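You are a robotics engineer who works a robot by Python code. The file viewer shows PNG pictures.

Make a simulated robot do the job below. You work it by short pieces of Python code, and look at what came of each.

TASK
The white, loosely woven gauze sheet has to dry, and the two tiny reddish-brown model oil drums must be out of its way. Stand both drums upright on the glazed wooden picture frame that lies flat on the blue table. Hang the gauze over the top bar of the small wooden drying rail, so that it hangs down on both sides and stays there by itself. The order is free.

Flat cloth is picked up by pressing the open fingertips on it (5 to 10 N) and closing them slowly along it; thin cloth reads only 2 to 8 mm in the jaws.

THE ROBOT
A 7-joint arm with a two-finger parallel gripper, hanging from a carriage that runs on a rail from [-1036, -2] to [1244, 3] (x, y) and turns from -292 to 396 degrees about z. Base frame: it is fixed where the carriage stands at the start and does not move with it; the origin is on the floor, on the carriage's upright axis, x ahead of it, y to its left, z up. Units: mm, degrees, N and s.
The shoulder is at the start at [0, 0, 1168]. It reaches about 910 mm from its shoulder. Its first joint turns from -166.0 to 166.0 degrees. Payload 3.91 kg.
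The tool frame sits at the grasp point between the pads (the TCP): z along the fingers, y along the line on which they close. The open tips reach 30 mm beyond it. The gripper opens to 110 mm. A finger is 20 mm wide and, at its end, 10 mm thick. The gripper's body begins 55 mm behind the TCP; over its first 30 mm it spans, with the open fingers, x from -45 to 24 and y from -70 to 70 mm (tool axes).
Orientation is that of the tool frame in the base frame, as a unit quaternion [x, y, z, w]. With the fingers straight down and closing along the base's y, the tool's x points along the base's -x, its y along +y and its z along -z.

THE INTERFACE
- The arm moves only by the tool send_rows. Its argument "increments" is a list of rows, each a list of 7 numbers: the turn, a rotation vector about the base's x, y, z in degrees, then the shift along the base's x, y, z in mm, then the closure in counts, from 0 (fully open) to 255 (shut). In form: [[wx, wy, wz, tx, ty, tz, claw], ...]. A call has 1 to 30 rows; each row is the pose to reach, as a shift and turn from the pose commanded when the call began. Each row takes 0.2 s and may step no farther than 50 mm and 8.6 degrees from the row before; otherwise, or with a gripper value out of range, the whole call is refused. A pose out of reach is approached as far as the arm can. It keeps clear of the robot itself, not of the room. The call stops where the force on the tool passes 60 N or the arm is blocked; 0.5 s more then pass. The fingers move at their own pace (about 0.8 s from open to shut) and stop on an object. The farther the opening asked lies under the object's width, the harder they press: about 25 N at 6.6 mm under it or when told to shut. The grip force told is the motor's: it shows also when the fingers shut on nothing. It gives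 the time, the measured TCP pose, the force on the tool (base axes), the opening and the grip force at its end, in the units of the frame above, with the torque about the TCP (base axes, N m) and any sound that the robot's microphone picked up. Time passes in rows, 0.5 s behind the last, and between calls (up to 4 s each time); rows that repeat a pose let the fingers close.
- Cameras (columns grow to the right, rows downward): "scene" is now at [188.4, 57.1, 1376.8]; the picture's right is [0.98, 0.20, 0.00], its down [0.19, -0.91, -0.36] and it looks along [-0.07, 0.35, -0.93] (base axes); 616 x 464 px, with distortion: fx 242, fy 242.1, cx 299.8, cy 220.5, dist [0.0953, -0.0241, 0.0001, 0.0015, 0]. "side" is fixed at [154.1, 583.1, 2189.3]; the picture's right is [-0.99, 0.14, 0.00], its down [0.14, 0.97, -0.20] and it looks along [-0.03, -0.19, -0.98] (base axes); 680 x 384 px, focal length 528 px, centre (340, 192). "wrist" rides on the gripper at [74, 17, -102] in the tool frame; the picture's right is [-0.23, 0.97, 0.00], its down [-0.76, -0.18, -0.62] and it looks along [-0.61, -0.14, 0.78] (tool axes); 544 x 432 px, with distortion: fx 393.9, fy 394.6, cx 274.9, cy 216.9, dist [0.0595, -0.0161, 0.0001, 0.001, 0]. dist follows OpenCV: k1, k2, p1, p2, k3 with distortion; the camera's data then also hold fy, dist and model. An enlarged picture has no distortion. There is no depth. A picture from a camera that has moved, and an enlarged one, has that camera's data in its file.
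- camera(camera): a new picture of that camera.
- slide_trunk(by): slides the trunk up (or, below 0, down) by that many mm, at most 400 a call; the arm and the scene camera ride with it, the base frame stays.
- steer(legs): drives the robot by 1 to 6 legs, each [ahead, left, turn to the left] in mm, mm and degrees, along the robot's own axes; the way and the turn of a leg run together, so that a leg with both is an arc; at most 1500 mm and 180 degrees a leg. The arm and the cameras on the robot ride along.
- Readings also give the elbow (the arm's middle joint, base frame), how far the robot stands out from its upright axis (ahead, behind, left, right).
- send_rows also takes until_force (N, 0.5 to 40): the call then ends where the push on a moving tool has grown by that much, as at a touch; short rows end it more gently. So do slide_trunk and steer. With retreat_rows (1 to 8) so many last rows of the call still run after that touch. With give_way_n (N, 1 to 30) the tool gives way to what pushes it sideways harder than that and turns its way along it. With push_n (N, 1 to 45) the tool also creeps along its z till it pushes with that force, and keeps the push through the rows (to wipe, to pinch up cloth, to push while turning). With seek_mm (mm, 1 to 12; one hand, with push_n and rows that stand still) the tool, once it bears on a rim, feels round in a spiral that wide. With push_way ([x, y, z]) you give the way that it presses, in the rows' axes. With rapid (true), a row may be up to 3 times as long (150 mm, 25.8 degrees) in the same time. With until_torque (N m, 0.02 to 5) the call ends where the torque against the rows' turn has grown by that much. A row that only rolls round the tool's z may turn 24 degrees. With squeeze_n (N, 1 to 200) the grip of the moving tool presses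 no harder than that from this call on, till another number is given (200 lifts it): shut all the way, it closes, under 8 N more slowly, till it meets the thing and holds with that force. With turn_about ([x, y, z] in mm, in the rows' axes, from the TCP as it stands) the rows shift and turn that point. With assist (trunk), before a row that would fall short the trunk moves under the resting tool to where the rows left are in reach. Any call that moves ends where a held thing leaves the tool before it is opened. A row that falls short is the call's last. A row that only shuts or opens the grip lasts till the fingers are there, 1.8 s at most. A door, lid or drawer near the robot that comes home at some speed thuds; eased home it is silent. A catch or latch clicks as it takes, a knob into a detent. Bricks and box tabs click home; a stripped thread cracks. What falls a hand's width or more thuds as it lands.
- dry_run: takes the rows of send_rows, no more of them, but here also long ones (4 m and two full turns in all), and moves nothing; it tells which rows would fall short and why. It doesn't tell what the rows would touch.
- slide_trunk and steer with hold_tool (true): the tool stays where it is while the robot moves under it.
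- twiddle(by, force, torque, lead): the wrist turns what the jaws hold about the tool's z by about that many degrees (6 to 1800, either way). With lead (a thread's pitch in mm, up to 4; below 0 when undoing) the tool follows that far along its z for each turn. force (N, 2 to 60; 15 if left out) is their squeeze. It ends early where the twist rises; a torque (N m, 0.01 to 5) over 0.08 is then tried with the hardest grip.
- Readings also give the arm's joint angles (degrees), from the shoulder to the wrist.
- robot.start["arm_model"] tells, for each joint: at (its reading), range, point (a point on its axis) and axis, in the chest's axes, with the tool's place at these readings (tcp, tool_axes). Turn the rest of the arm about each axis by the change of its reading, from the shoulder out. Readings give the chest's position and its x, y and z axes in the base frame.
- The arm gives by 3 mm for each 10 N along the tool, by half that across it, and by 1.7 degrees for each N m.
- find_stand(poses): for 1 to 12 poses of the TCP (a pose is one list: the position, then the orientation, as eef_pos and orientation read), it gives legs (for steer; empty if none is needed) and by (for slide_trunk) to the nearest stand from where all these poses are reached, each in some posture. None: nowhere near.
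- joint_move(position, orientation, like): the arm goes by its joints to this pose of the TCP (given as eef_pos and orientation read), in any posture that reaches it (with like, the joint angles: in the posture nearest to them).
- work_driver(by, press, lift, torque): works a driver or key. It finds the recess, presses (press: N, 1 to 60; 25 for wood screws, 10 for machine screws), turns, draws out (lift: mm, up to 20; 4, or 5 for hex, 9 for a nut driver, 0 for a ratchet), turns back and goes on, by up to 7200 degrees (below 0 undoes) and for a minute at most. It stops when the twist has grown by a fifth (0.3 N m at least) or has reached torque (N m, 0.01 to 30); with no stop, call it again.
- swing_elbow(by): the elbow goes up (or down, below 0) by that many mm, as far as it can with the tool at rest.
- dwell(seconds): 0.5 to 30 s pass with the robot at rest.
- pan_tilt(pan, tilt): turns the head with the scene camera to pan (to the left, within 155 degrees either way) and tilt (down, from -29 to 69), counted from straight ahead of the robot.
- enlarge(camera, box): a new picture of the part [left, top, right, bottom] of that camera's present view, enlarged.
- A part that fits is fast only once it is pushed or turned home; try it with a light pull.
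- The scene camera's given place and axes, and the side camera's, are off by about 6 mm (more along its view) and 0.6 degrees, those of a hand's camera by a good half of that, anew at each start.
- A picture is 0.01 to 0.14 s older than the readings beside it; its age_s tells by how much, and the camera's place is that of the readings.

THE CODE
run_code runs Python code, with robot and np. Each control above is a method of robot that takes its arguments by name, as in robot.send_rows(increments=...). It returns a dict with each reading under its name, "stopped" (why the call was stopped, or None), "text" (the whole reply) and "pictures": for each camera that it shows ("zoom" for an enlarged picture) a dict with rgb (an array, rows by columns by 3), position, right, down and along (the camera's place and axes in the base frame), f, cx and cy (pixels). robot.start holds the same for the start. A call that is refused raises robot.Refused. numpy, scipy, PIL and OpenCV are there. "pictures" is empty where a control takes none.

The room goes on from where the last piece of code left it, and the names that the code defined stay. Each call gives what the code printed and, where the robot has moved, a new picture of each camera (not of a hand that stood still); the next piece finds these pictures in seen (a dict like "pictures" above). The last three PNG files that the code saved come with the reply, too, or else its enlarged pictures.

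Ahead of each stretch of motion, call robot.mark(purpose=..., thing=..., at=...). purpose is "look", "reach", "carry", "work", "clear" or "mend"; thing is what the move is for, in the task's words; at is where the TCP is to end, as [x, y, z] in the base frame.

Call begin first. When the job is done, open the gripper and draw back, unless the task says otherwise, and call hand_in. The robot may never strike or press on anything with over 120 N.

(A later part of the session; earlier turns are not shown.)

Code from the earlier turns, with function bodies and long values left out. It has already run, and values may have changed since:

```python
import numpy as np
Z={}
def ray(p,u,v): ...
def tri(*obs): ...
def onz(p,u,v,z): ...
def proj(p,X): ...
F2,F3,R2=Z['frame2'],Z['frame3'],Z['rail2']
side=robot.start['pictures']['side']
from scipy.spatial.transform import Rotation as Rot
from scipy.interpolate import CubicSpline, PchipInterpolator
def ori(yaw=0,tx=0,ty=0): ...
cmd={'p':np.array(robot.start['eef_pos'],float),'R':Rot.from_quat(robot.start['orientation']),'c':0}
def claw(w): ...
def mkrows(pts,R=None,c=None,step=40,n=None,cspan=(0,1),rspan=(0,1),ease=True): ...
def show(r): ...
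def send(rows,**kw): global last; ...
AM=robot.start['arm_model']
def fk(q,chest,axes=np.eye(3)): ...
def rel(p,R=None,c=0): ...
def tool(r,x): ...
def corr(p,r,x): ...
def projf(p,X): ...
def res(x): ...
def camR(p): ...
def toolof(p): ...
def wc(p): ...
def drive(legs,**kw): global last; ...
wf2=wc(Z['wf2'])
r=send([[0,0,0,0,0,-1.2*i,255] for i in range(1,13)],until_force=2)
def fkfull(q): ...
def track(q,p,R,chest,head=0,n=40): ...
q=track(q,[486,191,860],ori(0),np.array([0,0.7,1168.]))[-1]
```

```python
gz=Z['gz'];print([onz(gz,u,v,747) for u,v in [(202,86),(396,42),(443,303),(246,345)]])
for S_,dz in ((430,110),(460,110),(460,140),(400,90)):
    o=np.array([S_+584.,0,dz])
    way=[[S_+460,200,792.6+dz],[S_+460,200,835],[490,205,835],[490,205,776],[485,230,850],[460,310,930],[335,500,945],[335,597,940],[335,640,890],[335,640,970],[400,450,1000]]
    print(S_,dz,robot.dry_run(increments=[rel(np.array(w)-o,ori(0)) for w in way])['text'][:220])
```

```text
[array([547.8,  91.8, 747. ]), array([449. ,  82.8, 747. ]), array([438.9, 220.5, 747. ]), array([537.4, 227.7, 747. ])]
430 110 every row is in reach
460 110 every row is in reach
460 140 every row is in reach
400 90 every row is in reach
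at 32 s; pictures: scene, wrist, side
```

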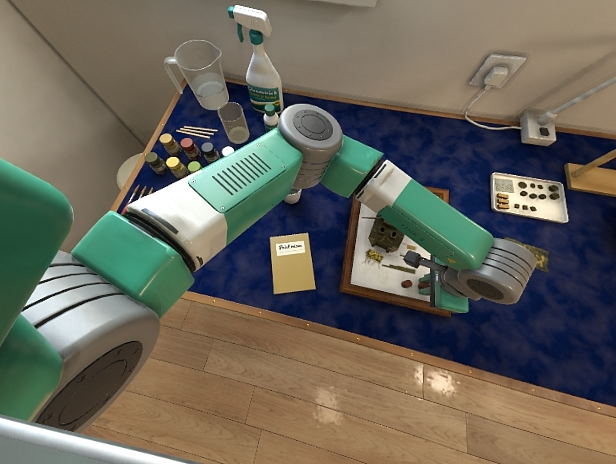

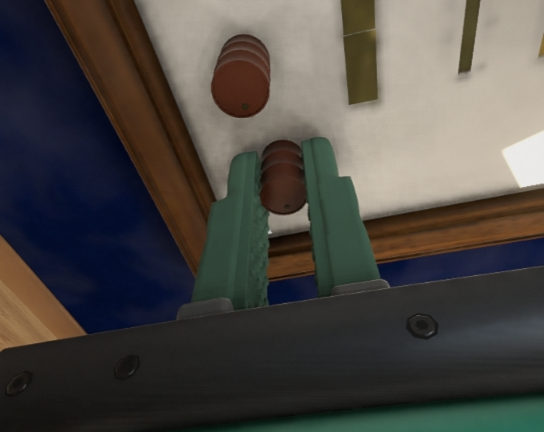

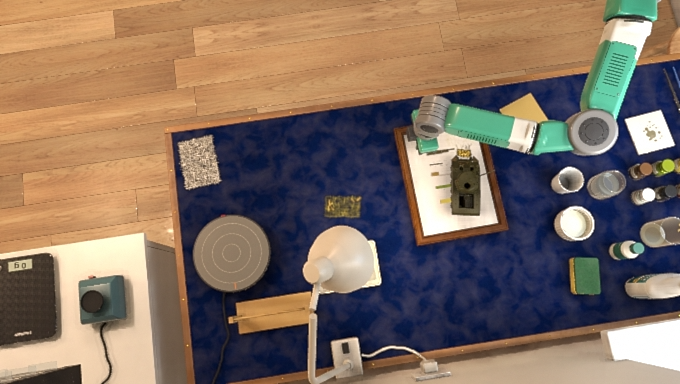

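```python
robot.mark(purpose='clear',thing='second oil drum',at=[-123,200,892])
r=send([[0,0,0,0,0,0,claw(20)],[0,0,0,0,0,0,claw(31)]])
if r['grip_width']>27:
    r=robot.slide_trunk(by=100);last=r;show(r)
    cmd['p']=np.array(r['eef_pos'],float)
Z['wr2']=robot.enlarge(camera='wrist',box=[150,0,430,220])['pictures']['zoom']
Z['sr2']=robot.enlarge(camera='scene',box=[350,220,460,320])['pictures']['zoom']
```

```text
{'stopped': None, 'time': 32.5, 'eef_pos': [-123.4, 200.5, 792.3], 'orientation': [-0.009, 1.0, 0.001, 0.002], 'ft_force': [-0.2, -0.5, -0.1], 'grip_width': 30.7, 'grasp_force': 0.0, 'joint angles': [-70.1, 74.0, 100.0, 94.7, -72.8, -81.6, -26.3], 'elbow': [-447.1, 310.7, 1060.2], 'robot x, y, heading': [-582.6, 0.9, 2.1], 'chest position': [-584.3, -1.0, 1162.3]}
{'stopped': None, 'time': 34.4, 'eef_pos': [-123.4, 200.0, 891.1], 'orientation': [-0.009, 1.0, 0.001, 0.001], 'ft_force': [0.2, 0.0, -0.3], 'grip_width': 30.7, 'grasp_force': 0.1, 'joint angles': [-70.0, 73.6, 100.0, 94.5, -72.4, -81.6, -26.3], 'elbow': [-446.9, 310.6, 1154.4], 'robot x, y, heading': [-582.7, 0.9, 2.1], 'chest position': [-586.4, 0.1, 1263.9]}
at 34 s; pictures: scene, wrist, side, 088_zoom.png, 089_zoom.png
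```

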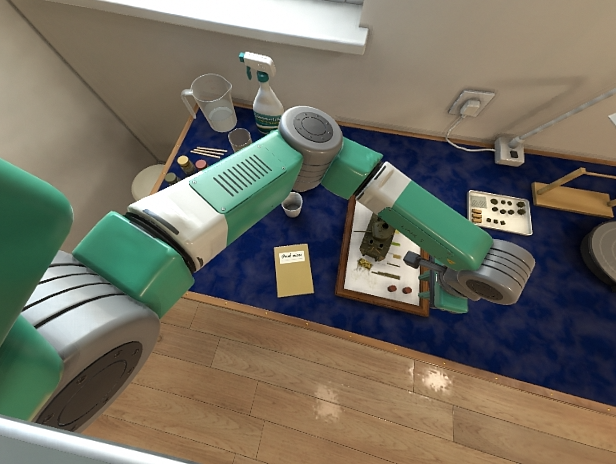

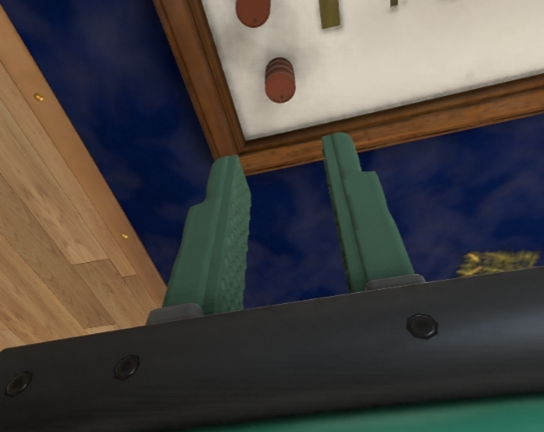

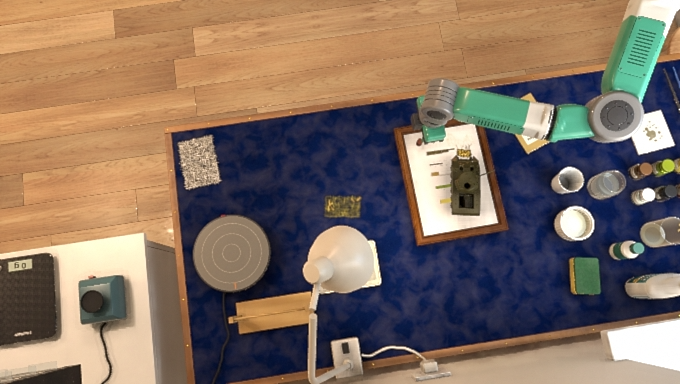

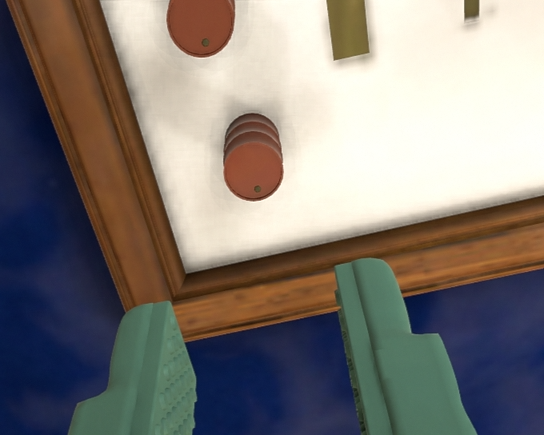

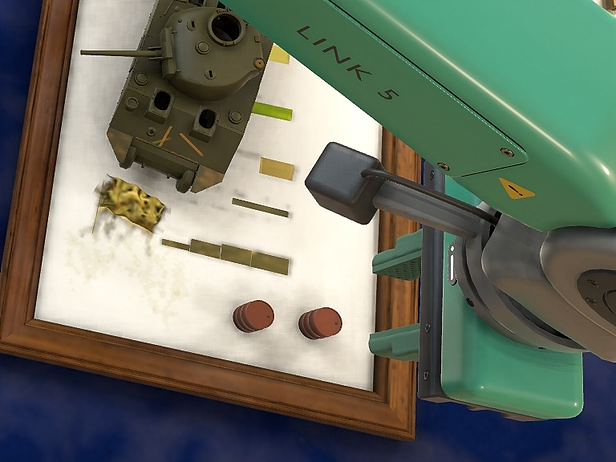

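```python
robot.mark(purpose='reach',thing='gauze sheet',at=[489,201,777])
r=drive([[612,0,0]])
Z['wg3']=robot.camera(camera='wrist')['pictures']['wrist']
Z['sg3']=robot.enlarge(camera='scene',box=[270,20,470,190])['pictures']['zoom']
print(toolof(Z['wg3']))
```

```text
{'stopped': None, 'time': 37.9, 'eef_pos': [494.4, 202.2, 891.5], 'orientation': [-0.01, 1.0, 0.001, 0.001], 'ft_force': [0.1, 0.0, -0.4], 'grip_width': 30.7, 'grasp_force': 0.1, 'joint angles': [-70.1, 73.7, 100.0, 94.6, -72.4, -81.6, -26.3], 'elbow': [172.6, 312.8, 1159.5], 'robot x, y, heading': [31.5, 3.1, 2.2], 'chest position': [32.2, 0.2, 1263.8]}
{'eef_pos': array([494.02600466, 201.83492875, 892.23518433]), 'orientation': array([-1.02267970e-02,  9.99945226e-01,  1.99224888e-03,  9.94195641e-04])}
at 38 s; pictures: scene, wrist, side, 093_zoom.png
```

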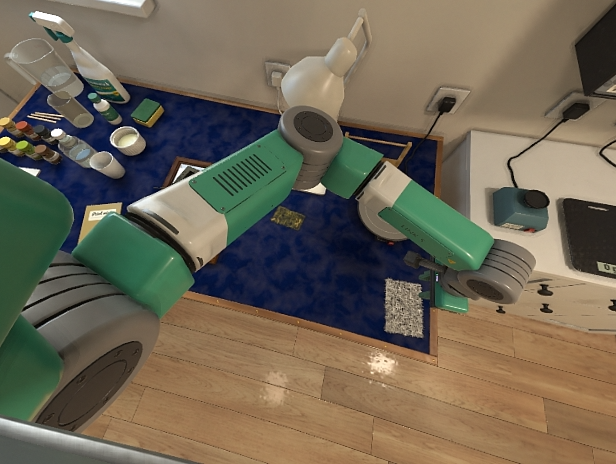

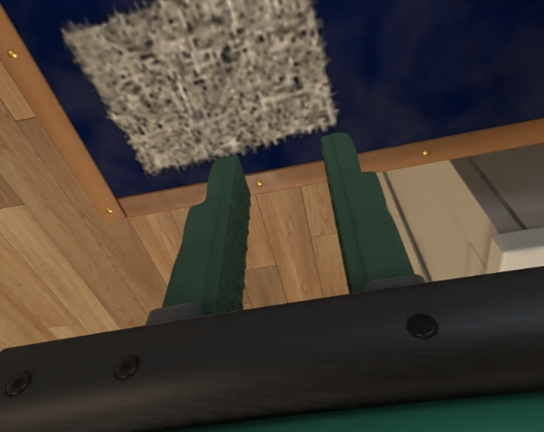

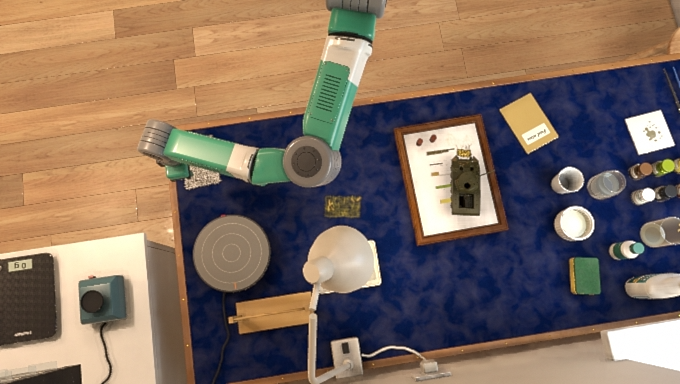

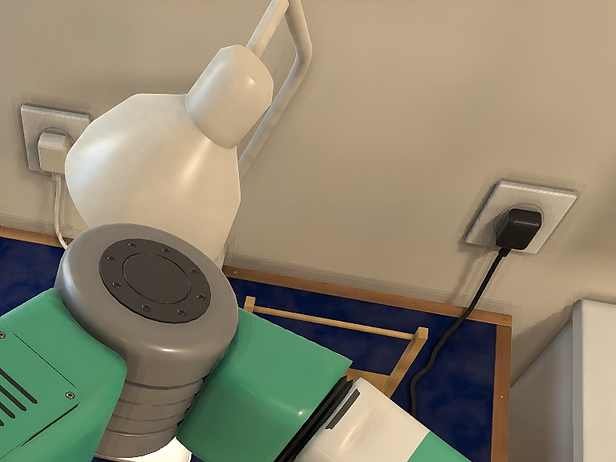

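```python
g3=wc(Z['wg3']);print([onz(g3,u,v,746.5) for u,v in [(66,32),(150,173),(337,123)]])
sg=Z['sg3'];LD=Z['lampD']
print('socket top',tri((sg,248,72),(LD,263,131)))
print('socket bottom',tri((sg,214,115),(LD,290,122)))
print('arm knee',tri((sg,305,50),(LD,266,378)))
print('arm near',tri((sg,281,2),(LD,266,216)),tri((sg,293,2),(LD,267,230)))
print('posts',tri((sg,422,332),(R2,90,235)),tri((sg,249,300),(R2,520,167)))
print('bar',tri((sg,413,337),(R2,108,232)),tri((sg,254,308),(R2,508,170)))
print([onz(LD,u,v,1080) for u,v in [(256,100),(330,24),(406,100),(330,177)]])
```

```text
[array([449.7,  85.7, 746.5]), array([548.1,  93.8, 746.5]), array([537.7, 232.5, 746.5])]
socket top (array([ 198.6,  528.3, 1161.3]), [3.9, 3.9])
socket bottom (array([ 178.2,  522.6, 1132. ]), [1.3, 1.3])
arm knee (array([ 233.2,  742.9, 1044.8]), [1.6, 1.6])
arm near (array([ 207.1,  598.6, 1164.3]), [2.1, 2.1]) (array([ 211.6,  610.3, 1158.4]), [1.4, 1.4])
posts (array([420.4, 598.5, 877.9]), [2.5, 2.5]) (array([236. , 596.3, 878.6]), [1.5, 1.5])
bar (array([414.7, 598.5, 868.2]), [2.3, 2.3]) (array([242.7, 597. , 867.3]), [0.9, 0.9])
[array([ 209. ,  495.4, 1080. ]), array([ 131.4,  435.5, 1080. ]), array([  72.3,  515.2, 1080. ]), array([ 151.6,  574.1, 1080. ])]
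at 38 s; pictures: none, as the robot has not moved
```

```python
cmd['p']=np.array([494.2,202.,891.9])
r=send(mkrows([[490.2,205.6,820]],R=ori(4.3),c=claw(32),step=28),squeeze_n=200)
keep=(cmd['p'].copy(),cmd['R'])
r=drive([[410,0,0]],hold_tool=True)
print(r['text'])
Z['wg4']=robot.camera(camera='wrist')['pictures']['wrist']
print(toolof(Z['wg4']))
```

```text
{'stopped': None, 'time': 39.3, 'eef_pos': [490.0, 206.6, 821.3], 'orientation': [-0.036, 0.999, 0.0, 0.001], 'ft_force': [0.2, -0.5, -0.1], 'grip_width': 31.6, 'grasp_force': 0.0, 'joint angles': [-69.5, 68.0, 104.3, 88.3, -67.8, -76.2, -26.4], 'elbow': [170.5, 298.4, 1123.2], 'robot x, y, heading': [31.9, 3.1, 2.1], 'chest position': [32.7, 0.3, 1263.4]}
{'stopped': None, 'time': 48.1, 'eef_pos': [494.7, 205.3, 820.6], 'orientation': [-0.037, 0.999, 0.001, 0.001], 'ft_force': [0.4, 0.9, 0.5], 'grip_width': 31.6, 'grasp_force': 0.1, 'joint angles': [-132.3, 88.0, 142.9, 138.8, -43.9, -60.0, -22.6], 'elbow': [212.8, 271.3, 1221.2], 'robot x, y, heading': [449.6, 0.8, 2.3], 'chest position': [447.2, 1.1, 1263.7]}
time: 48.1
eef_pos: [494.7, 205.3, 820.6]
orientation: [-0.037, 0.999, 0.001, 0.001]
ft_force: [0.4, 0.9, 0.5]
moment: [-0.02, 0.02, 0.03]
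grip_width: 31.6
grasp_force: 0.1
joint angles: [-132.3, 88.0, 142.9, 138.8, -43.9, -60.0, -22.6]
elbow: [212.8, 271.3, 1221.2]
trunk travel left (down, up): [-346.0, 234.0]
robot x, y, heading: [449.6, 0.8, 2.3]
stands out: [292.0, 303.0, 357.0, 100.0]
chest position: [447.2, 1.1, 1263.7]
chest axes: [[0.9993, 0.0382, -0.0001], [-0.0382, 0.9993, 0.0], [0.0001, 0.0, 1.0]]
head pan, tilt: [101.5, 68.8]
{'eef_pos': array([494.83905052, 206.68973153, 820.53604245]), 'orientation': array([-3.79385701e-02,  9.99279952e-01,  4.91898975e-04,  5.54809162e-06])}
at 48 s; pictures: scene, wrist, side
```

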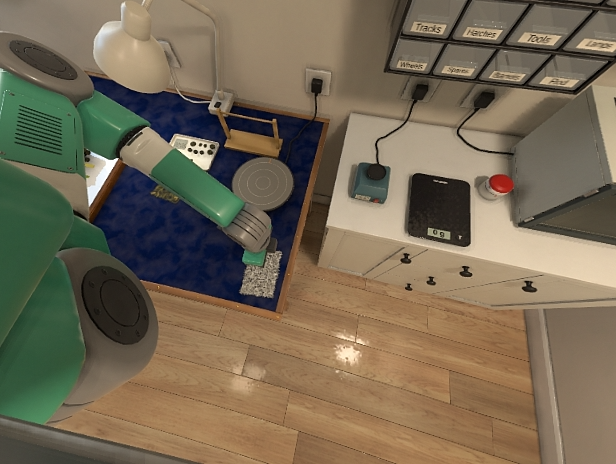

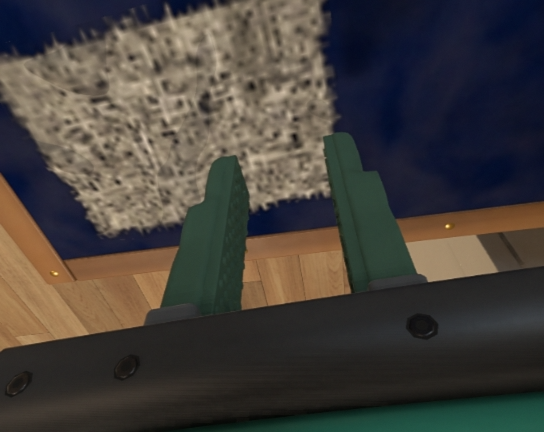

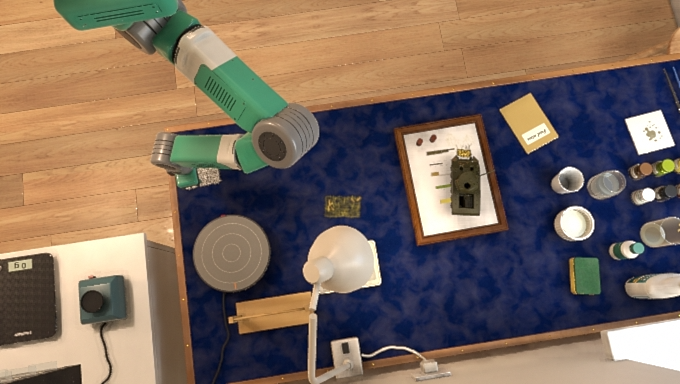

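```python
g4=wc(Z['wg4']);print([onz(g4,u,v,746.5) for u,v in [(2,66),(106,236),(328,20),(333,80),(335,125)]])
cmd['p']=np.array([494.8,206.,820.6])
way=[[490.2,205.6,790],[490.2,205.6,772],[490,200,810],[488,205,860],[480,250,915],[440,370,945],[370,500,945],[340,565,945],[340,597,940],[340,632,885],[340,632,950],[400,500,990]]
print(robot.dry_run(increments=[rel(w,ori(4.3 if i<4 else 0.5)) for i,w in enumerate(way)])['text'])
Z['srail']=robot.enlarge(camera='scene',box=[205,95,305,170])['pictures']['zoom']
```

```text
[array([453.5,  91.3, 746.5]), array([551.9,  93.8, 746.5]), array([456.1, 231. , 746.5]), array([480.4, 231.6, 746.5]), array([502.1, 231.3, 746.5])]
every row is in reach
at 48 s; pictures: scene, wrist, side, 100_zoom.png
```

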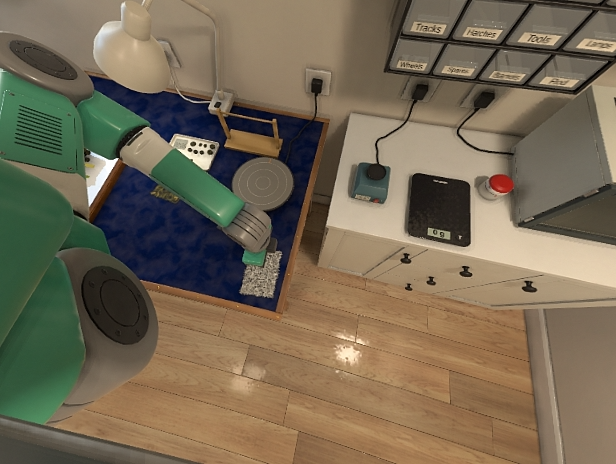

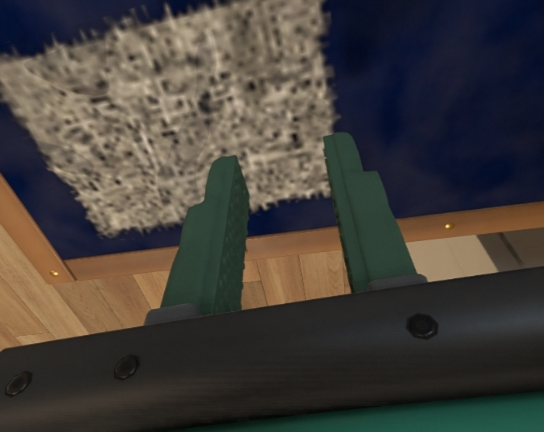

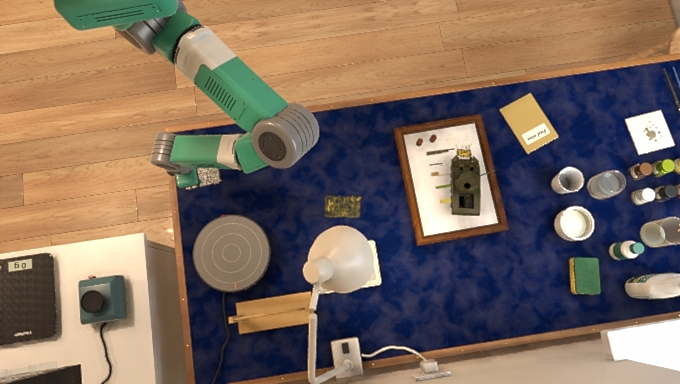

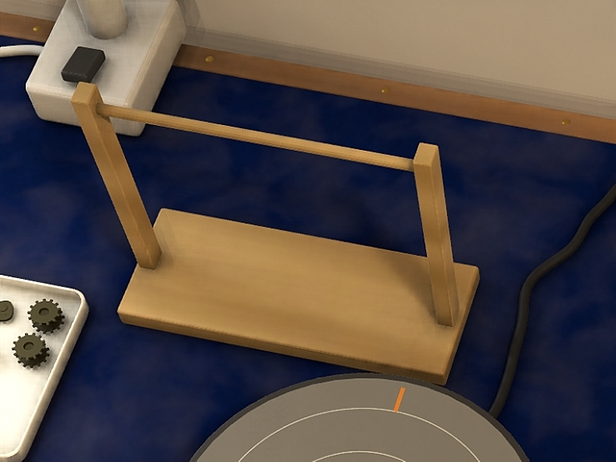

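```python
sr=Z['srail'];print('bar',tri((sr,413,166),(R2,108,232),(Z['s1b'],497,171)),tri((sr,101,109),(R2,508,170),(Z['s1b'],94,116)))
r=send(mkrows([[492,207,783]],step=18))
r=send([[0,0,0,0,0,-1.5*i,cmd['c']] for i in range(1,12)],until_force=4)
Z['wt']=robot.camera(camera='wrist')['pictures']['wrist']
print(toolof(Z['wt']))
```

```text
bar (array([414.8, 597.7, 866.3]), [2.8, 2.7, 2.6]) (array([243. , 597.5, 862.6]), [2.0, 1.0, 2.6])
{'stopped': None, 'time': 49.0, 'eef_pos': [490.7, 206.6, 783.7], 'orientation': [-0.037, 0.999, 0.001, 0.001], 'ft_force': [-0.8, 0.3, -0.4], 'grip_width': 31.6, 'grasp_force': 0.2, 'joint angles': [-131.8, 83.8, 146.2, 133.4, -40.4, -58.1, -22.0], 'elbow': [218.4, 270.6, 1194.9], 'robot x, y, heading': [449.6, 0.8, 2.3], 'chest position': [447.3, 1.1, 1263.7]}
{'stopped': "stopped in row 4: the force on the tool changed by as much as was asked; the commanded pose now lies on the row's line, as far along as the tool got", 'time': 50.3, 'eef_pos': [490.9, 205.8, 780.5], 'orientation': [-0.037, 0.999, 0.001, 0.001], 'ft_force': [0.7, -0.9, 0.4], 'grip_width': 32.1, 'grasp_force': 0.1, 'joint angles': [-131.8, 83.4, 146.4, 133.1, -40.1, -58.2, -22.1], 'elbow': [218.0, 268.0, 1193.0], 'robot x, y, heading': [449.6, 0.8, 2.3], 'chest position': [447.3, 1.1, 1263.7]}
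{'eef_pos': array([493.16100237, 206.50362883, 780.47186987]), 'orientation': array([-3.79170220e-02,  9.99280806e-01, -4.04867746e-04,  8.11150539e-05])}
at 50 s; pictures: scene, wrist, side
```

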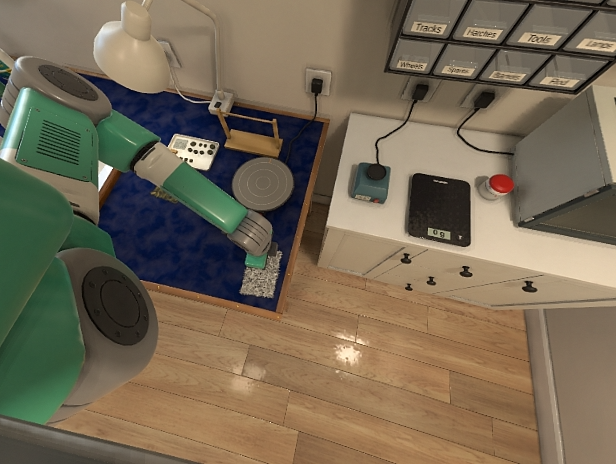

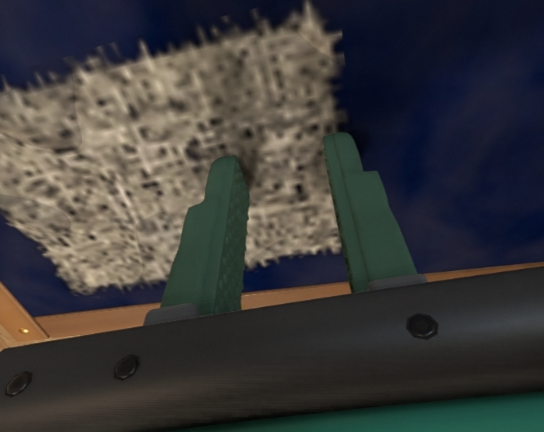

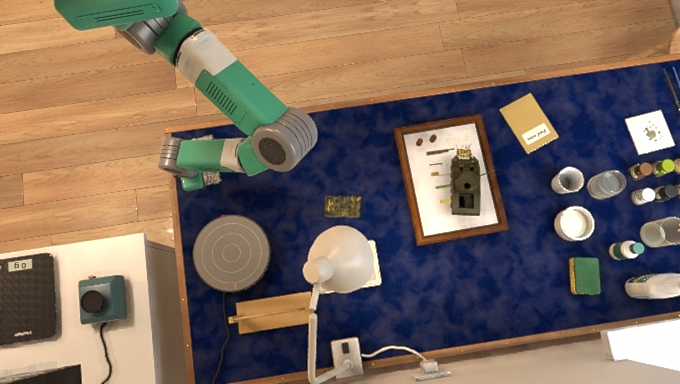

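```python
robot.mark(purpose='reach',thing='gauze sheet',at=[491,206,779])
c0=cmd['c']
rows=[[0,0,0,0,0,0,c0]]*4+[[0,0,0,0,0,0,int(round(c0+(255-c0)*i/10))] for i in range(1,11)]+[[0,0,0,0,0,0,255]]
r=send(rows,push_n=7)
print(r['text'][-300:])
Z['wc']=robot.enlarge(camera='wrist',box=[130,40,430,280])['pictures']['zoom']
```

```text
{'stopped': None, 'time': 53.6, 'eef_pos': [492.5, 208.3, 780.5], 'orientation': [-0.04, 0.999, 0.0, 0.002], 'ft_force': [1.1, 0.3, 5.2], 'grip_width': 2.1, 'grasp_force': 25.2, 'joint angles': [-131.8, 83.5, 146.4, 133.0, -40.3, -57.9, -22.0], 'elbow': [218.0, 268.0, 1193.0], 'robot x, y, heading': [449.6, 0.8, 2.3], 'chest position': [447.5, 1.2, 1263.6]}
 [190.0, -180.0]
trunk travel left (down, up): [-346.0, 234.0]
robot x, y, heading: [449.6, 0.8, 2.3]
stands out: [292.0, 299.0, 354.0, 100.0]
chest position: [447.5, 1.2, 1263.6]
chest axes: [[0.9993, 0.0382, 0.0002], [-0.0382, 0.9993, 0.0002], [-0.0002, -0.0002, 1.0]]
head pan, tilt: [101.5, 68.8]
at 54 s; pictures: scene, wrist, side, 107_zoom.png
```

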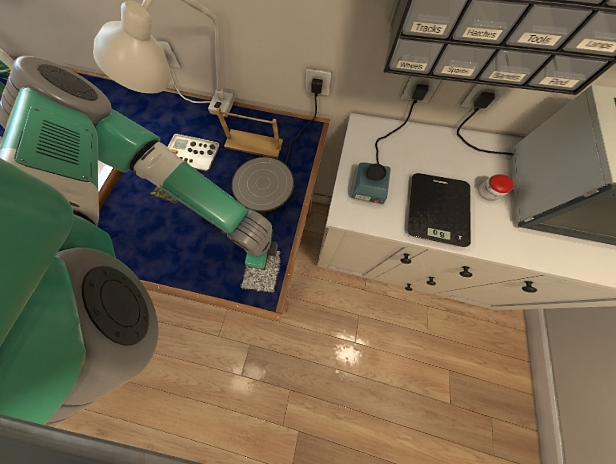

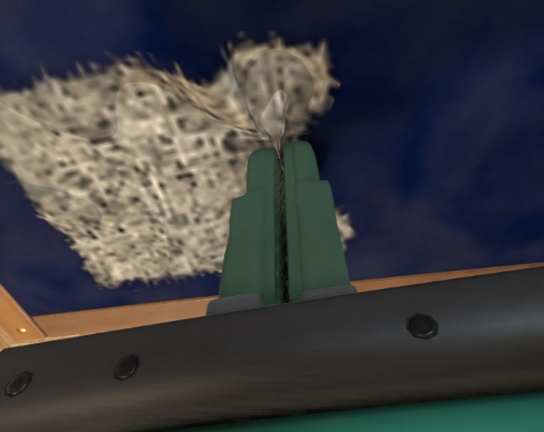

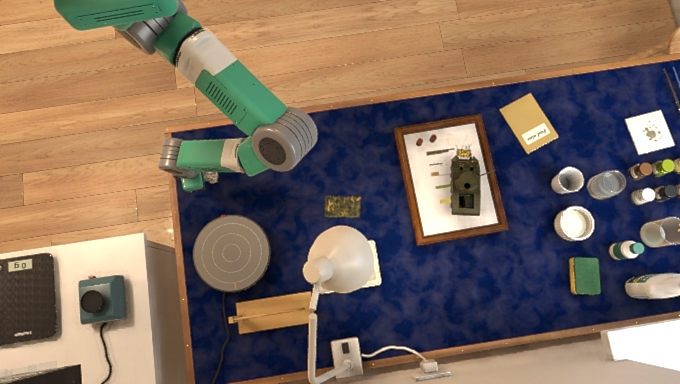

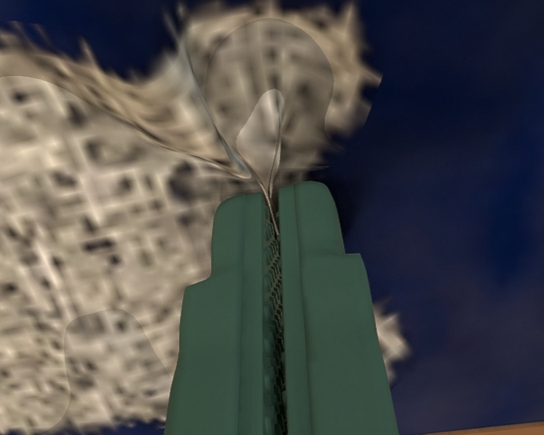

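```python
robot.mark(purpose='carry',thing='gauze sheet',at=[340,632,885])
r=send(mkrows([[492,204,815],[488,215,870],[472,270,935],[450,330,960]],R=ori(0.5),step=24,rspan=(.4,1)))
Z['wl']=robot.camera(camera='wrist')['pictures']['wrist']
sc=robot.camera(camera='scene')['pictures']['scene']
u,v=proj(sc,np.array(r['eef_pos'])-[0,0,70]);print(u,v)
Z['sl']=robot.enlarge(camera='scene',box=[int(u-55),int(v-42),int(u+55),int(v+42)])['pictures']['zoom']
u,v=proj(side,np.array(r['eef_pos'])-[0,0,70]);print(u,v)
Z['dl']=robot.enlarge(camera='side',box=[int(u-60),int(v-35),int(u+60),int(v+35)])['pictures']['zoom']
```

```text
{'stopped': None, 'time': 56.6, 'eef_pos': [447.4, 328.8, 957.7], 'orientation': [-0.002, 1.0, 0.003, 0.0], 'ft_force': [-0.4, 0.5, 0.1], 'grip_width': 2.1, 'grasp_force': 24.9, 'joint angles': [-142.9, 109.2, 120.2, 134.1, -83.0, -55.2, 13.7], 'elbow': [186.5, 226.6, 1365.3], 'robot x, y, heading': [449.6, 0.8, 2.3], 'chest position': [447.2, 1.0, 1264.1]}
256.1 195.5
209.2 211.9
at 59 s; pictures: scene, wrist, side, 112_zoom.png, 113_zoom.png
```

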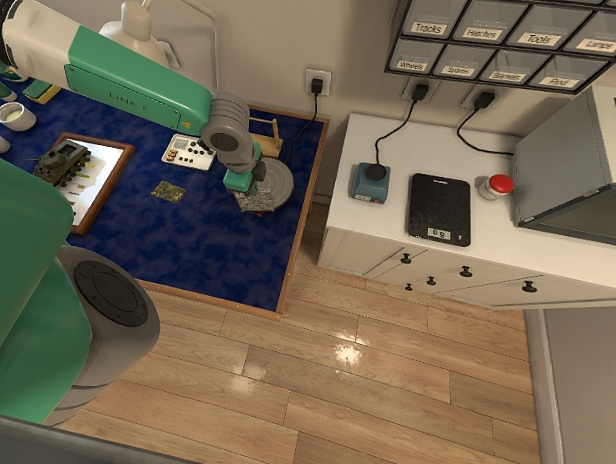

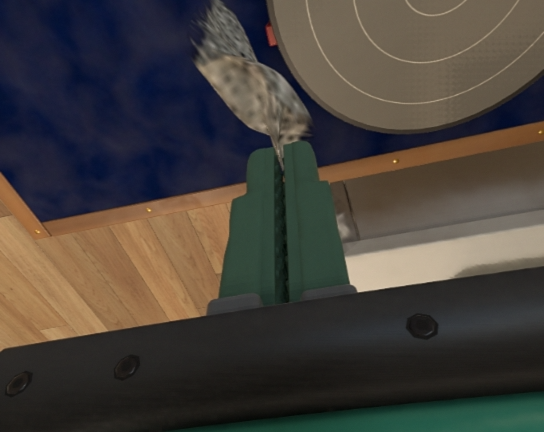

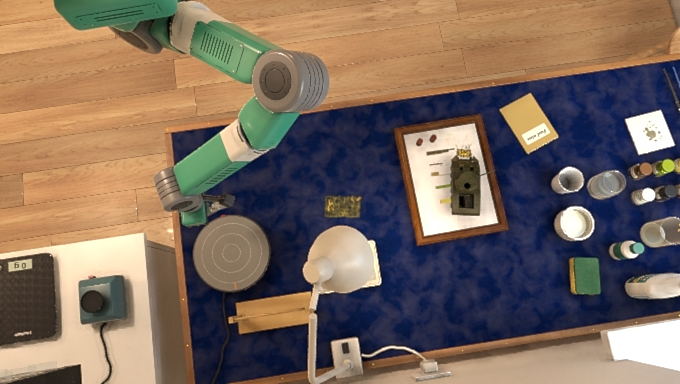

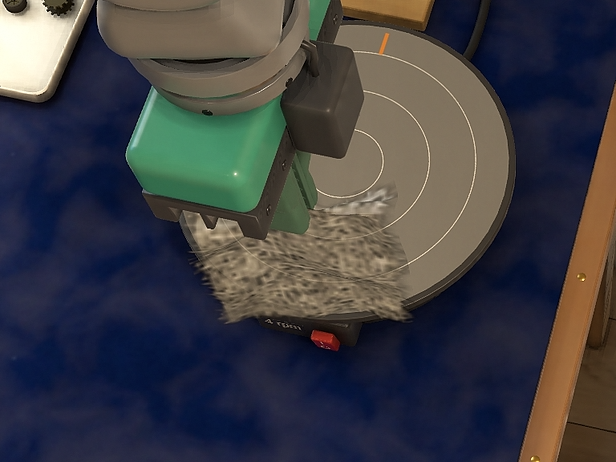

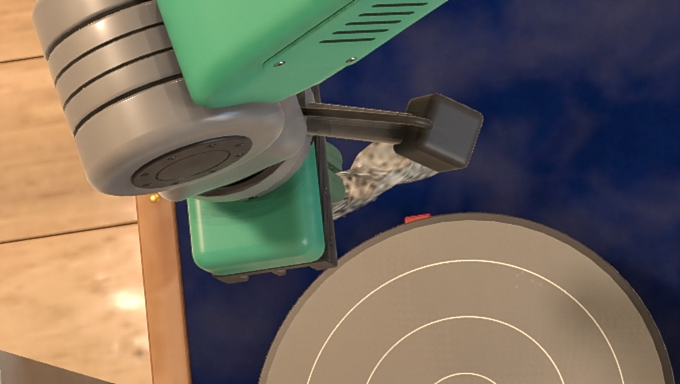

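```python
sl,dl=Z['sl'],Z['dl'];wl=wc(Z['wl'])
print(toolof(Z['wl']))
print('bottom -x',tri((sl,225,322),(wl,215,2)),tri((sl,225,322),(dl,440,172)),tri((sl,225,322),(wl,195,45)))
print('top -x',tri((sl,190,225),(wl,305,130)))
for z in (820,830,840,850): print(z,onz(sl,225,322,z),onz(sl,412,318,z),onz(wl,215,2,z))
print('tip',proj(sl,[447.4,328.8,928]))
Z['wl2']=robot.enlarge(camera='wrist',box=[140,0,380,190])['pictures']['zoom']
Z['sl2']=robot.enlarge(camera='scene',box=[225,175,290,225])['pictures']['zoom']
ch=np.array(last['chest position']);q=last['joint angles']
H=Rot.from_euler('z',2.2,degrees=True)
def segd(a,b,c):
    t=np.clip((c-a)@(b-a)/((b-a)@(b-a)),0,1);return np.linalg.norm(a+t*(b-a)-c)
for w in [[400,470,960],[345,560,955],[340,600,940],[340,632,885]]:
    q=track(q,w,ori(.5),ch,2.2)[-1];P=H.apply(fkfull(q)[0])+ch
    print(w,q.round(0),'elbow',P[3].round(0),'shade',round(segd(P[3],P[5],np.array([140,505,1085.]))-68),'socket',round(segd(P[3],P[5],np.array([195,527,1155.]))-25))
```

```text
{'eef_pos': array([447.90695562, 330.01090975, 957.77777928]), 'orientation': array([-0.00202705,  0.99999403,  0.00248647, -0.00128379])}
bottom -x (array([401.8, 301.7, 817.5]), [3.1, 3.1]) (array([407.6, 304.3, 822. ]), [9.1, 9.1]) (array([412.9, 290.8, 848.5]), [3.3, 3.3])
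top -x (array([418.7, 321.2, 934.4]), [22.8, 22.8])
820 [400.4 298.6 820. ] [496.1 324.4 820. ] [403.6 304.3 820. ]
830 [403.9 295.1 830. ] [498.2 320.4 830. ] [402.2 305.9 830. ]
840 [407.5 291.5 840. ] [500.3 316.5 840. ] [400.8 307.6 840. ]
850 [411.1 287.9 850. ] [502.4 312.5 850. ] [399.3 309.2 850. ]
tip [290.7 192.9]
[400, 470, 960] [-139.  104.  118.  106.  -98.  -60.   40.] elbow [ 197.  247. 1335.] shade 191 socket 173
[345, 560, 955] [-134.   98.  117.   82. -103.  -65.   59.] elbow [ 215.  270. 1299.] shade 137 socket 105
[340, 600, 940] [-128.   94.  117.   69. -104.  -67.   65.] elbow [ 241.  293. 1272.] shade 128 socket 95
[340, 632, 885] [-121.   86.  117.   51. -104.  -66.   73.] elbow [ 284.  316. 1221.] shade 118 socket 100
at 60 s; pictures: 115_zoom.png, 116_zoom.png
```

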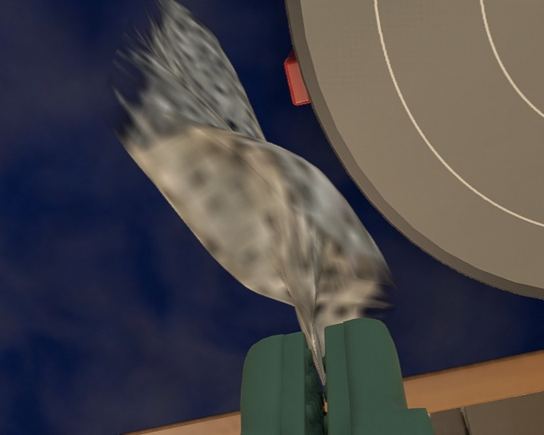

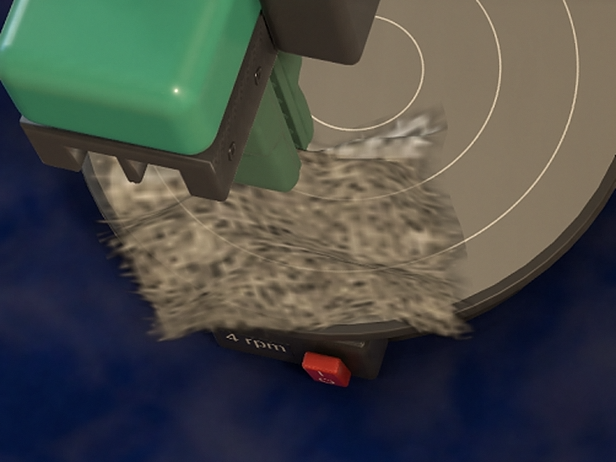

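```python
cmd['p']=np.array([448.,329.5,958.])
pts=[[405,430,958],[360,520,953],[339,570,942],[337,597,934],[337,615,929],[337,628,917]]
rows=mkrows(pts,R=ori(0.3),n=22)
# slow down over the bar
P=np.vstack([cmd['p']]+pts);d=np.r_[0,np.cumsum(np.linalg.norm(np.diff(P,axis=0),axis=1))];sp=PchipInterpolator(d,P,axis=0)
v=np.array([6,14,22,28,30,30,30,28,24,20,16,13,11,10,9,9,8,8,7,6,5,3.]);s=np.cumsum(v)/v.sum()*d[-1]
rows=[rel(sp(x),cmd['R'],255) for x in s]
r=send(rows)
Z['wd']=robot.camera(camera='wrist')['pictures']['wrist']
Z['wd2']=robot.enlarge(camera='wrist',box=[110,0,430,250])['pictures']['zoom']
Z['sd']=robot.enlarge(camera='scene',box=[205,90,305,165])['pictures']['zoom']
Z['dd']=robot.enlarge(camera='side',box=[210,280,330,350])['pictures']['zoom']
print(toolof(Z['wd']))
```

```text
{'stopped': None, 'time': 64.9, 'eef_pos': [338.3, 626.6, 917.0], 'orientation': [-0.002, 1.0, 0.003, 0.0], 'ft_force': [-0.4, 0.4, -0.7], 'grip_width': 2.1, 'grasp_force': 25.3, 'joint angles': [-123.7, 89.3, 115.8, 57.7, -103.8, -67.7, 70.5], 'elbow': [262.7, 308.6, 1239.0], 'robot x, y, heading': [449.6, 0.8, 2.3], 'chest position': [446.5, 1.5, 1263.1]}
{'eef_pos': array([338.0019842 , 626.59312606, 915.82001814]), 'orientation': array([-0.00127938,  0.99999476,  0.0024539 , -0.00167876])}
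at 65 s; pictures: scene, wrist, side, 119_zoom.png, 120_zoom.png, 121_zoom.png
```

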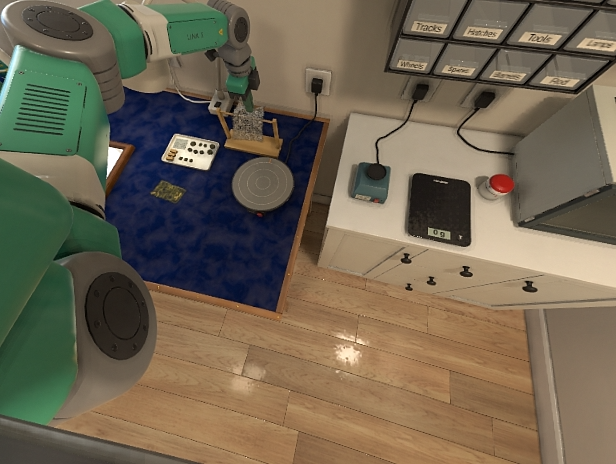

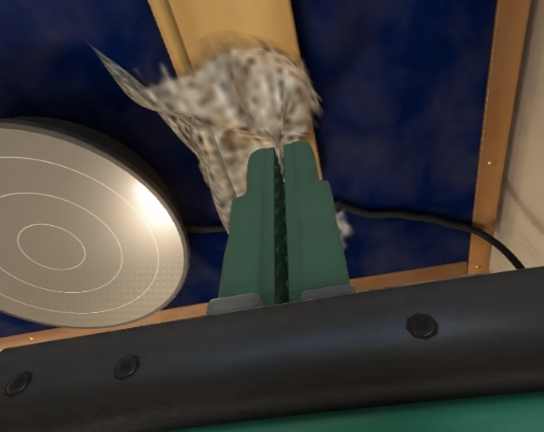

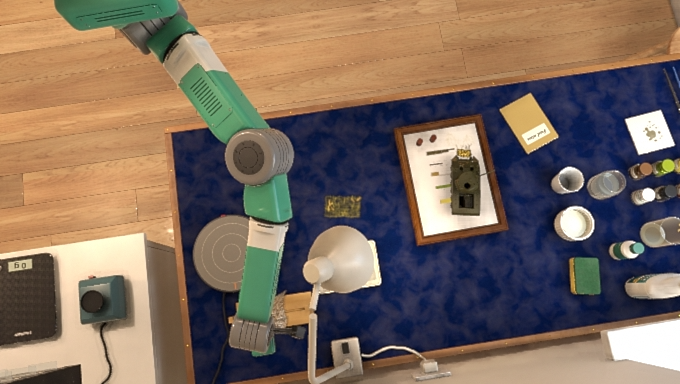

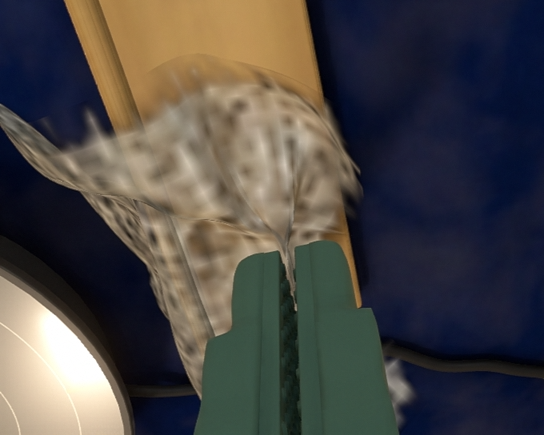

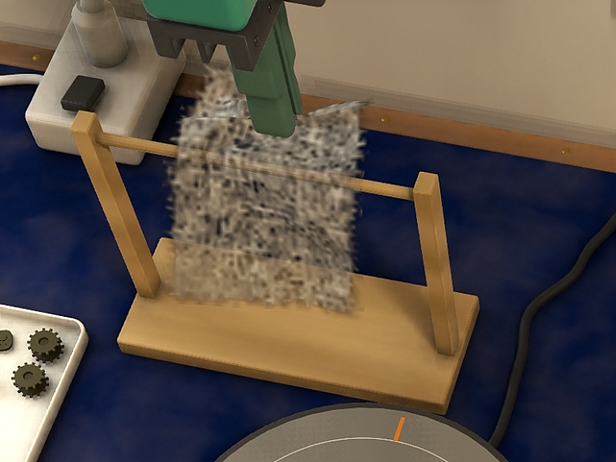

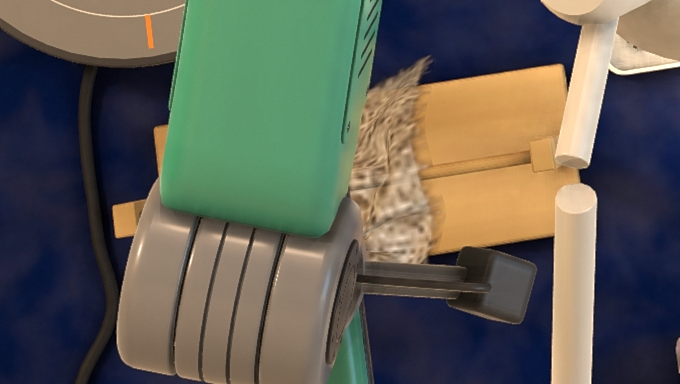

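```python
sd,dd=Z['sd'],Z['dd'];wd=wc(Z['wd'])
print('near -x corner',tri((sd,176,298),(dd,430,58),(wd,92,45)),tri((dd,430,58),(wd,92,45)))
print('bar at -x edge',tri((sd,176,152),(dd,424,170)))
print('far -x corner',tri((sd,207,68),(wd,322,108)),tri((sd,207,68),(dd,428,262)))
for z in (800,810,820): print(z,onz(sd,352,312,z),onz(sd,176,298,z))
print('bar +x edge',onz(sd,357,184,866))
print('tip',proj(sd,[338,626.6,886]),proj(sd,[338,615.6,886]))
print([proj(wd,[x,597.5,866]) for x in (260,290,320,340,390)])
```

```text
near -x corner (array([290.6, 544.2, 812.7]), [1.0, 3.4, 2.9]) (array([289.2, 546.7, 822.1]), [2.4, 2.4])
bar at -x edge (array([289.5, 594.5, 865.3]), [2.3, 2.3])
far -x corner (array([305.7, 636.4, 892.3]), [11.5, 11.5]) (array([293.4, 635.4, 881. ]), [0.7, 0.7])
800 [381.  566.1 800. ] [284.8 552.3 800. ]
810 [384.7 558.7 810. ] [290.  545.1 810. ]
820 [388.5 551.2 820. ] [295.2 537.8 820. ]
bar +x edge [384.9 594.3 866. ]
tip [281.4  89.2] [274.7 105.3]
[array([138.1, -59.2]), array([175.8,  42.5]), array([204.1, 119.3]), array([219.4, 161. ]), array([249.4, 243. ])]
at 65 s; pictures: none, as the robot has not moved
```

```python
p=cmd['p'].copy()
r=send(mkrows([p+[0,6,-11],p+[0,8,-22],p+[0,7,-33]],n=7))
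Z['we']=robot.camera(camera='wrist')['pictures']['wrist']
Z['we2']=robot.enlarge(camera='wrist',box=[60,0,430,290])['pictures']['zoom']
Z['se']=robot.enlarge(camera='scene',box=[205,90,305,165])['pictures']['zoom']
Z['de']=robot.enlarge(camera='side',box=[210,280,330,350])['pictures']['zoom']
print(toolof(Z['we']))
```

```text
{'stopped': None, 'time': 66.9, 'eef_pos': [339.7, 633.9, 882.9], 'orientation': [-0.002, 1.0, 0.003, 0.0], 'ft_force': [-0.2, -0.4, 0.2], 'grip_width': 2.1, 'grasp_force': 25.1, 'joint angles': [-120.4, 85.6, 117.4, 50.9, -104.5, -65.8, 73.5], 'elbow': [286.6, 316.4, 1217.2], 'robot x, y, heading': [449.6, 0.8, 2.3], 'chest position': [445.9, 1.2, 1263.6]}
{'eef_pos': array([340.24454728, 634.72952997, 882.77607396]), 'orientation': array([-0.00111759,  0.99999676,  0.00177344, -0.00144696])}
at 67 s; pictures: scene, wrist, side, 125_zoom.png, 126_zoom.png, 127_zoom.png
```

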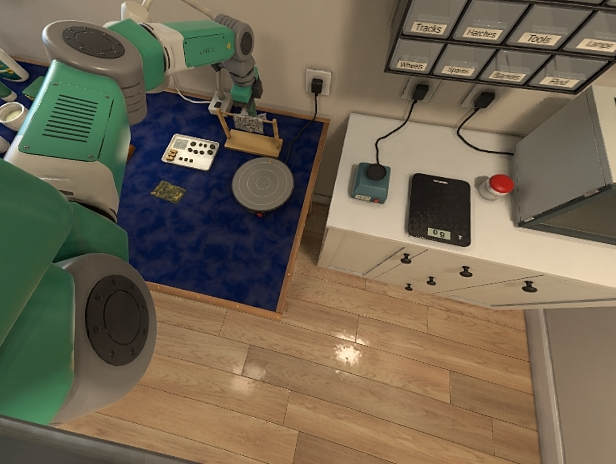

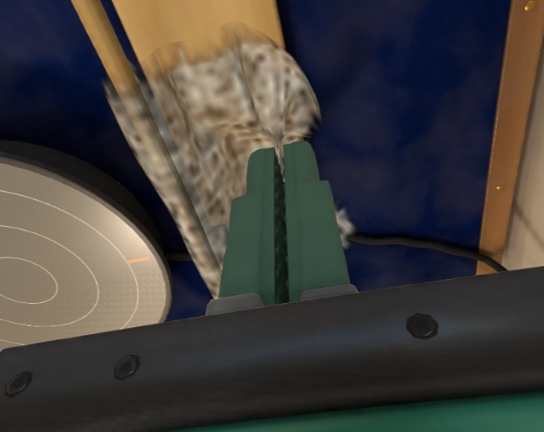

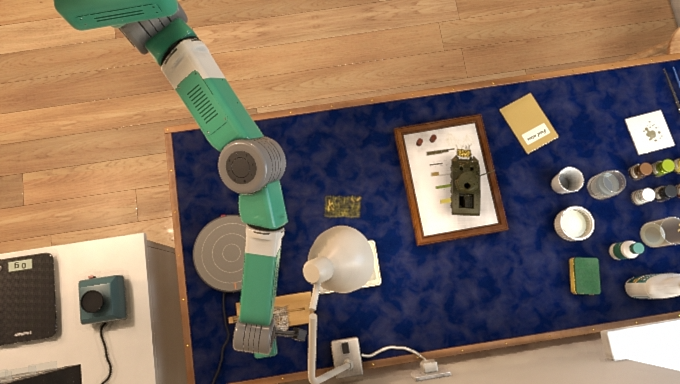

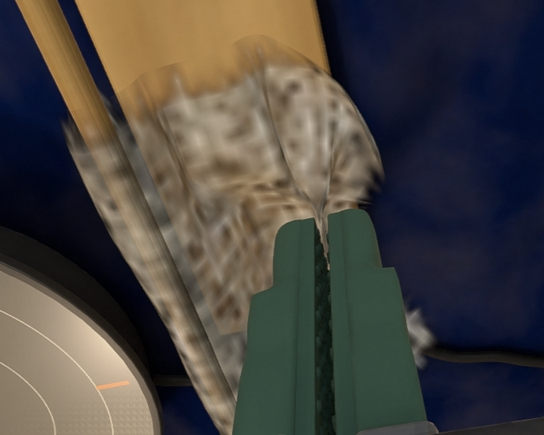

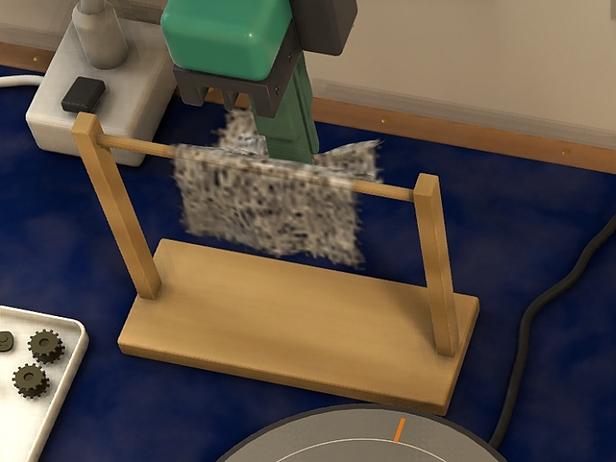

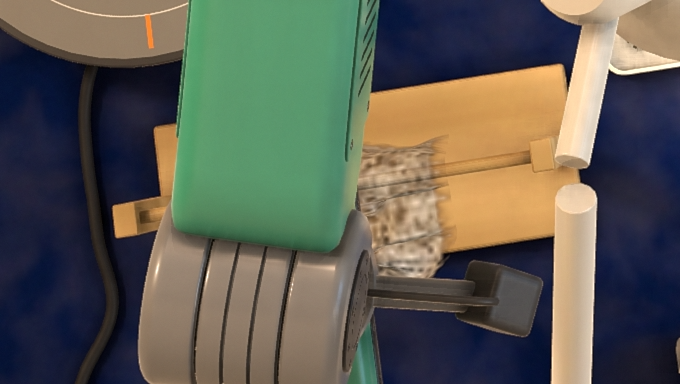

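```python
se,de=Z['se'],Z['de']
print('near -x corner',tri((se,187,233),(de,445,138)))
def ony(p,u,v,y):
    o,d=ray(p,u,v);return (o+d*(y-o[1])/d[1]).round(1)
for y in (580,586,592): print(y,ony(se,187,233,y),ony(se,275,255,y),ony(se,362,267,y))
print('bar',ony(se,140,146,597.5),ony(se,385,190,597.5))
we=wc(Z['we']);print([proj(we,[x,597.5,866]) for x in (270,290,320)])
Z['se2']=robot.enlarge(camera='scene',box=[222,100,280,145])['pictures']['zoom']
```

```text
near -x corner (array([284.8, 583.3, 817.3]), [0.2, 0.2])
580 [286.8 580.  821.4] [335.9 580.  817.7] [385.5 580.  822. ]
586 [282.7 586.  813.8] [332.4 586.  810.1] [382.6 586.  814.4]
592 [278.7 592.  806.2] [329.  592.  802.4] [379.7 592.  806.9]
bar [264.9 597.5 860.3] [398.3 597.5 862.9]
[array([89.7, -4.3]), array([125.8,  72.3]), array([166.5, 159.4])]
at 67 s; pictures: 129_zoom.png
```

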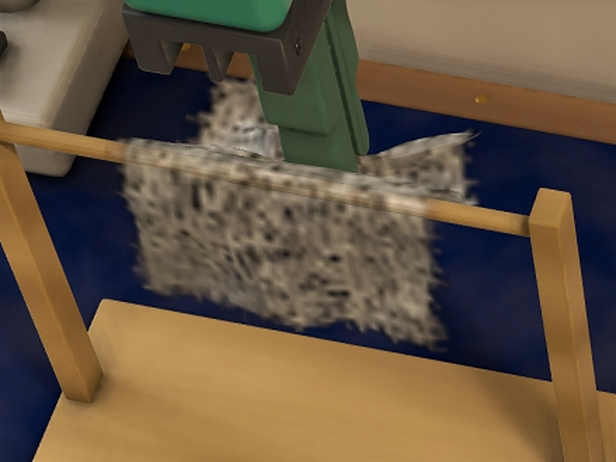

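```python
robot.mark(purpose='clear',thing='gauze sheet',at=[420,560,980])
rows=[[0,0,0,0,y,0,claw(w)] for y,w in ((0,6),(2,10),(4,15),(7,21),(10,27),(13,34))]
r=send(rows)
Z['wo']=robot.enlarge(camera='wrist',box=[60,0,430,290])['pictures']['zoom']
Z['so']=robot.enlarge(camera='scene',box=[215,95,295,155])['pictures']['zoom']
```

```text
{'stopped': None, 'time': 69.5, 'eef_pos': [337.2, 646.5, 883.9], 'orientation': [-0.002, 1.0, 0.002, 0.001], 'ft_force': [-0.5, 0.5, 0.9], 'grip_width': 34.2, 'grasp_force': 0.1, 'joint angles': [-117.6, 84.1, 116.1, 44.3, -105.2, -67.5, 76.9], 'elbow': [301.3, 323.6, 1208.8], 'robot x, y, heading': [449.6, 0.8, 2.3], 'chest position': [445.9, 1.2, 1263.6]}
at 70 s; pictures: scene, wrist, side, 131_zoom.png, 132_zoom.png
```

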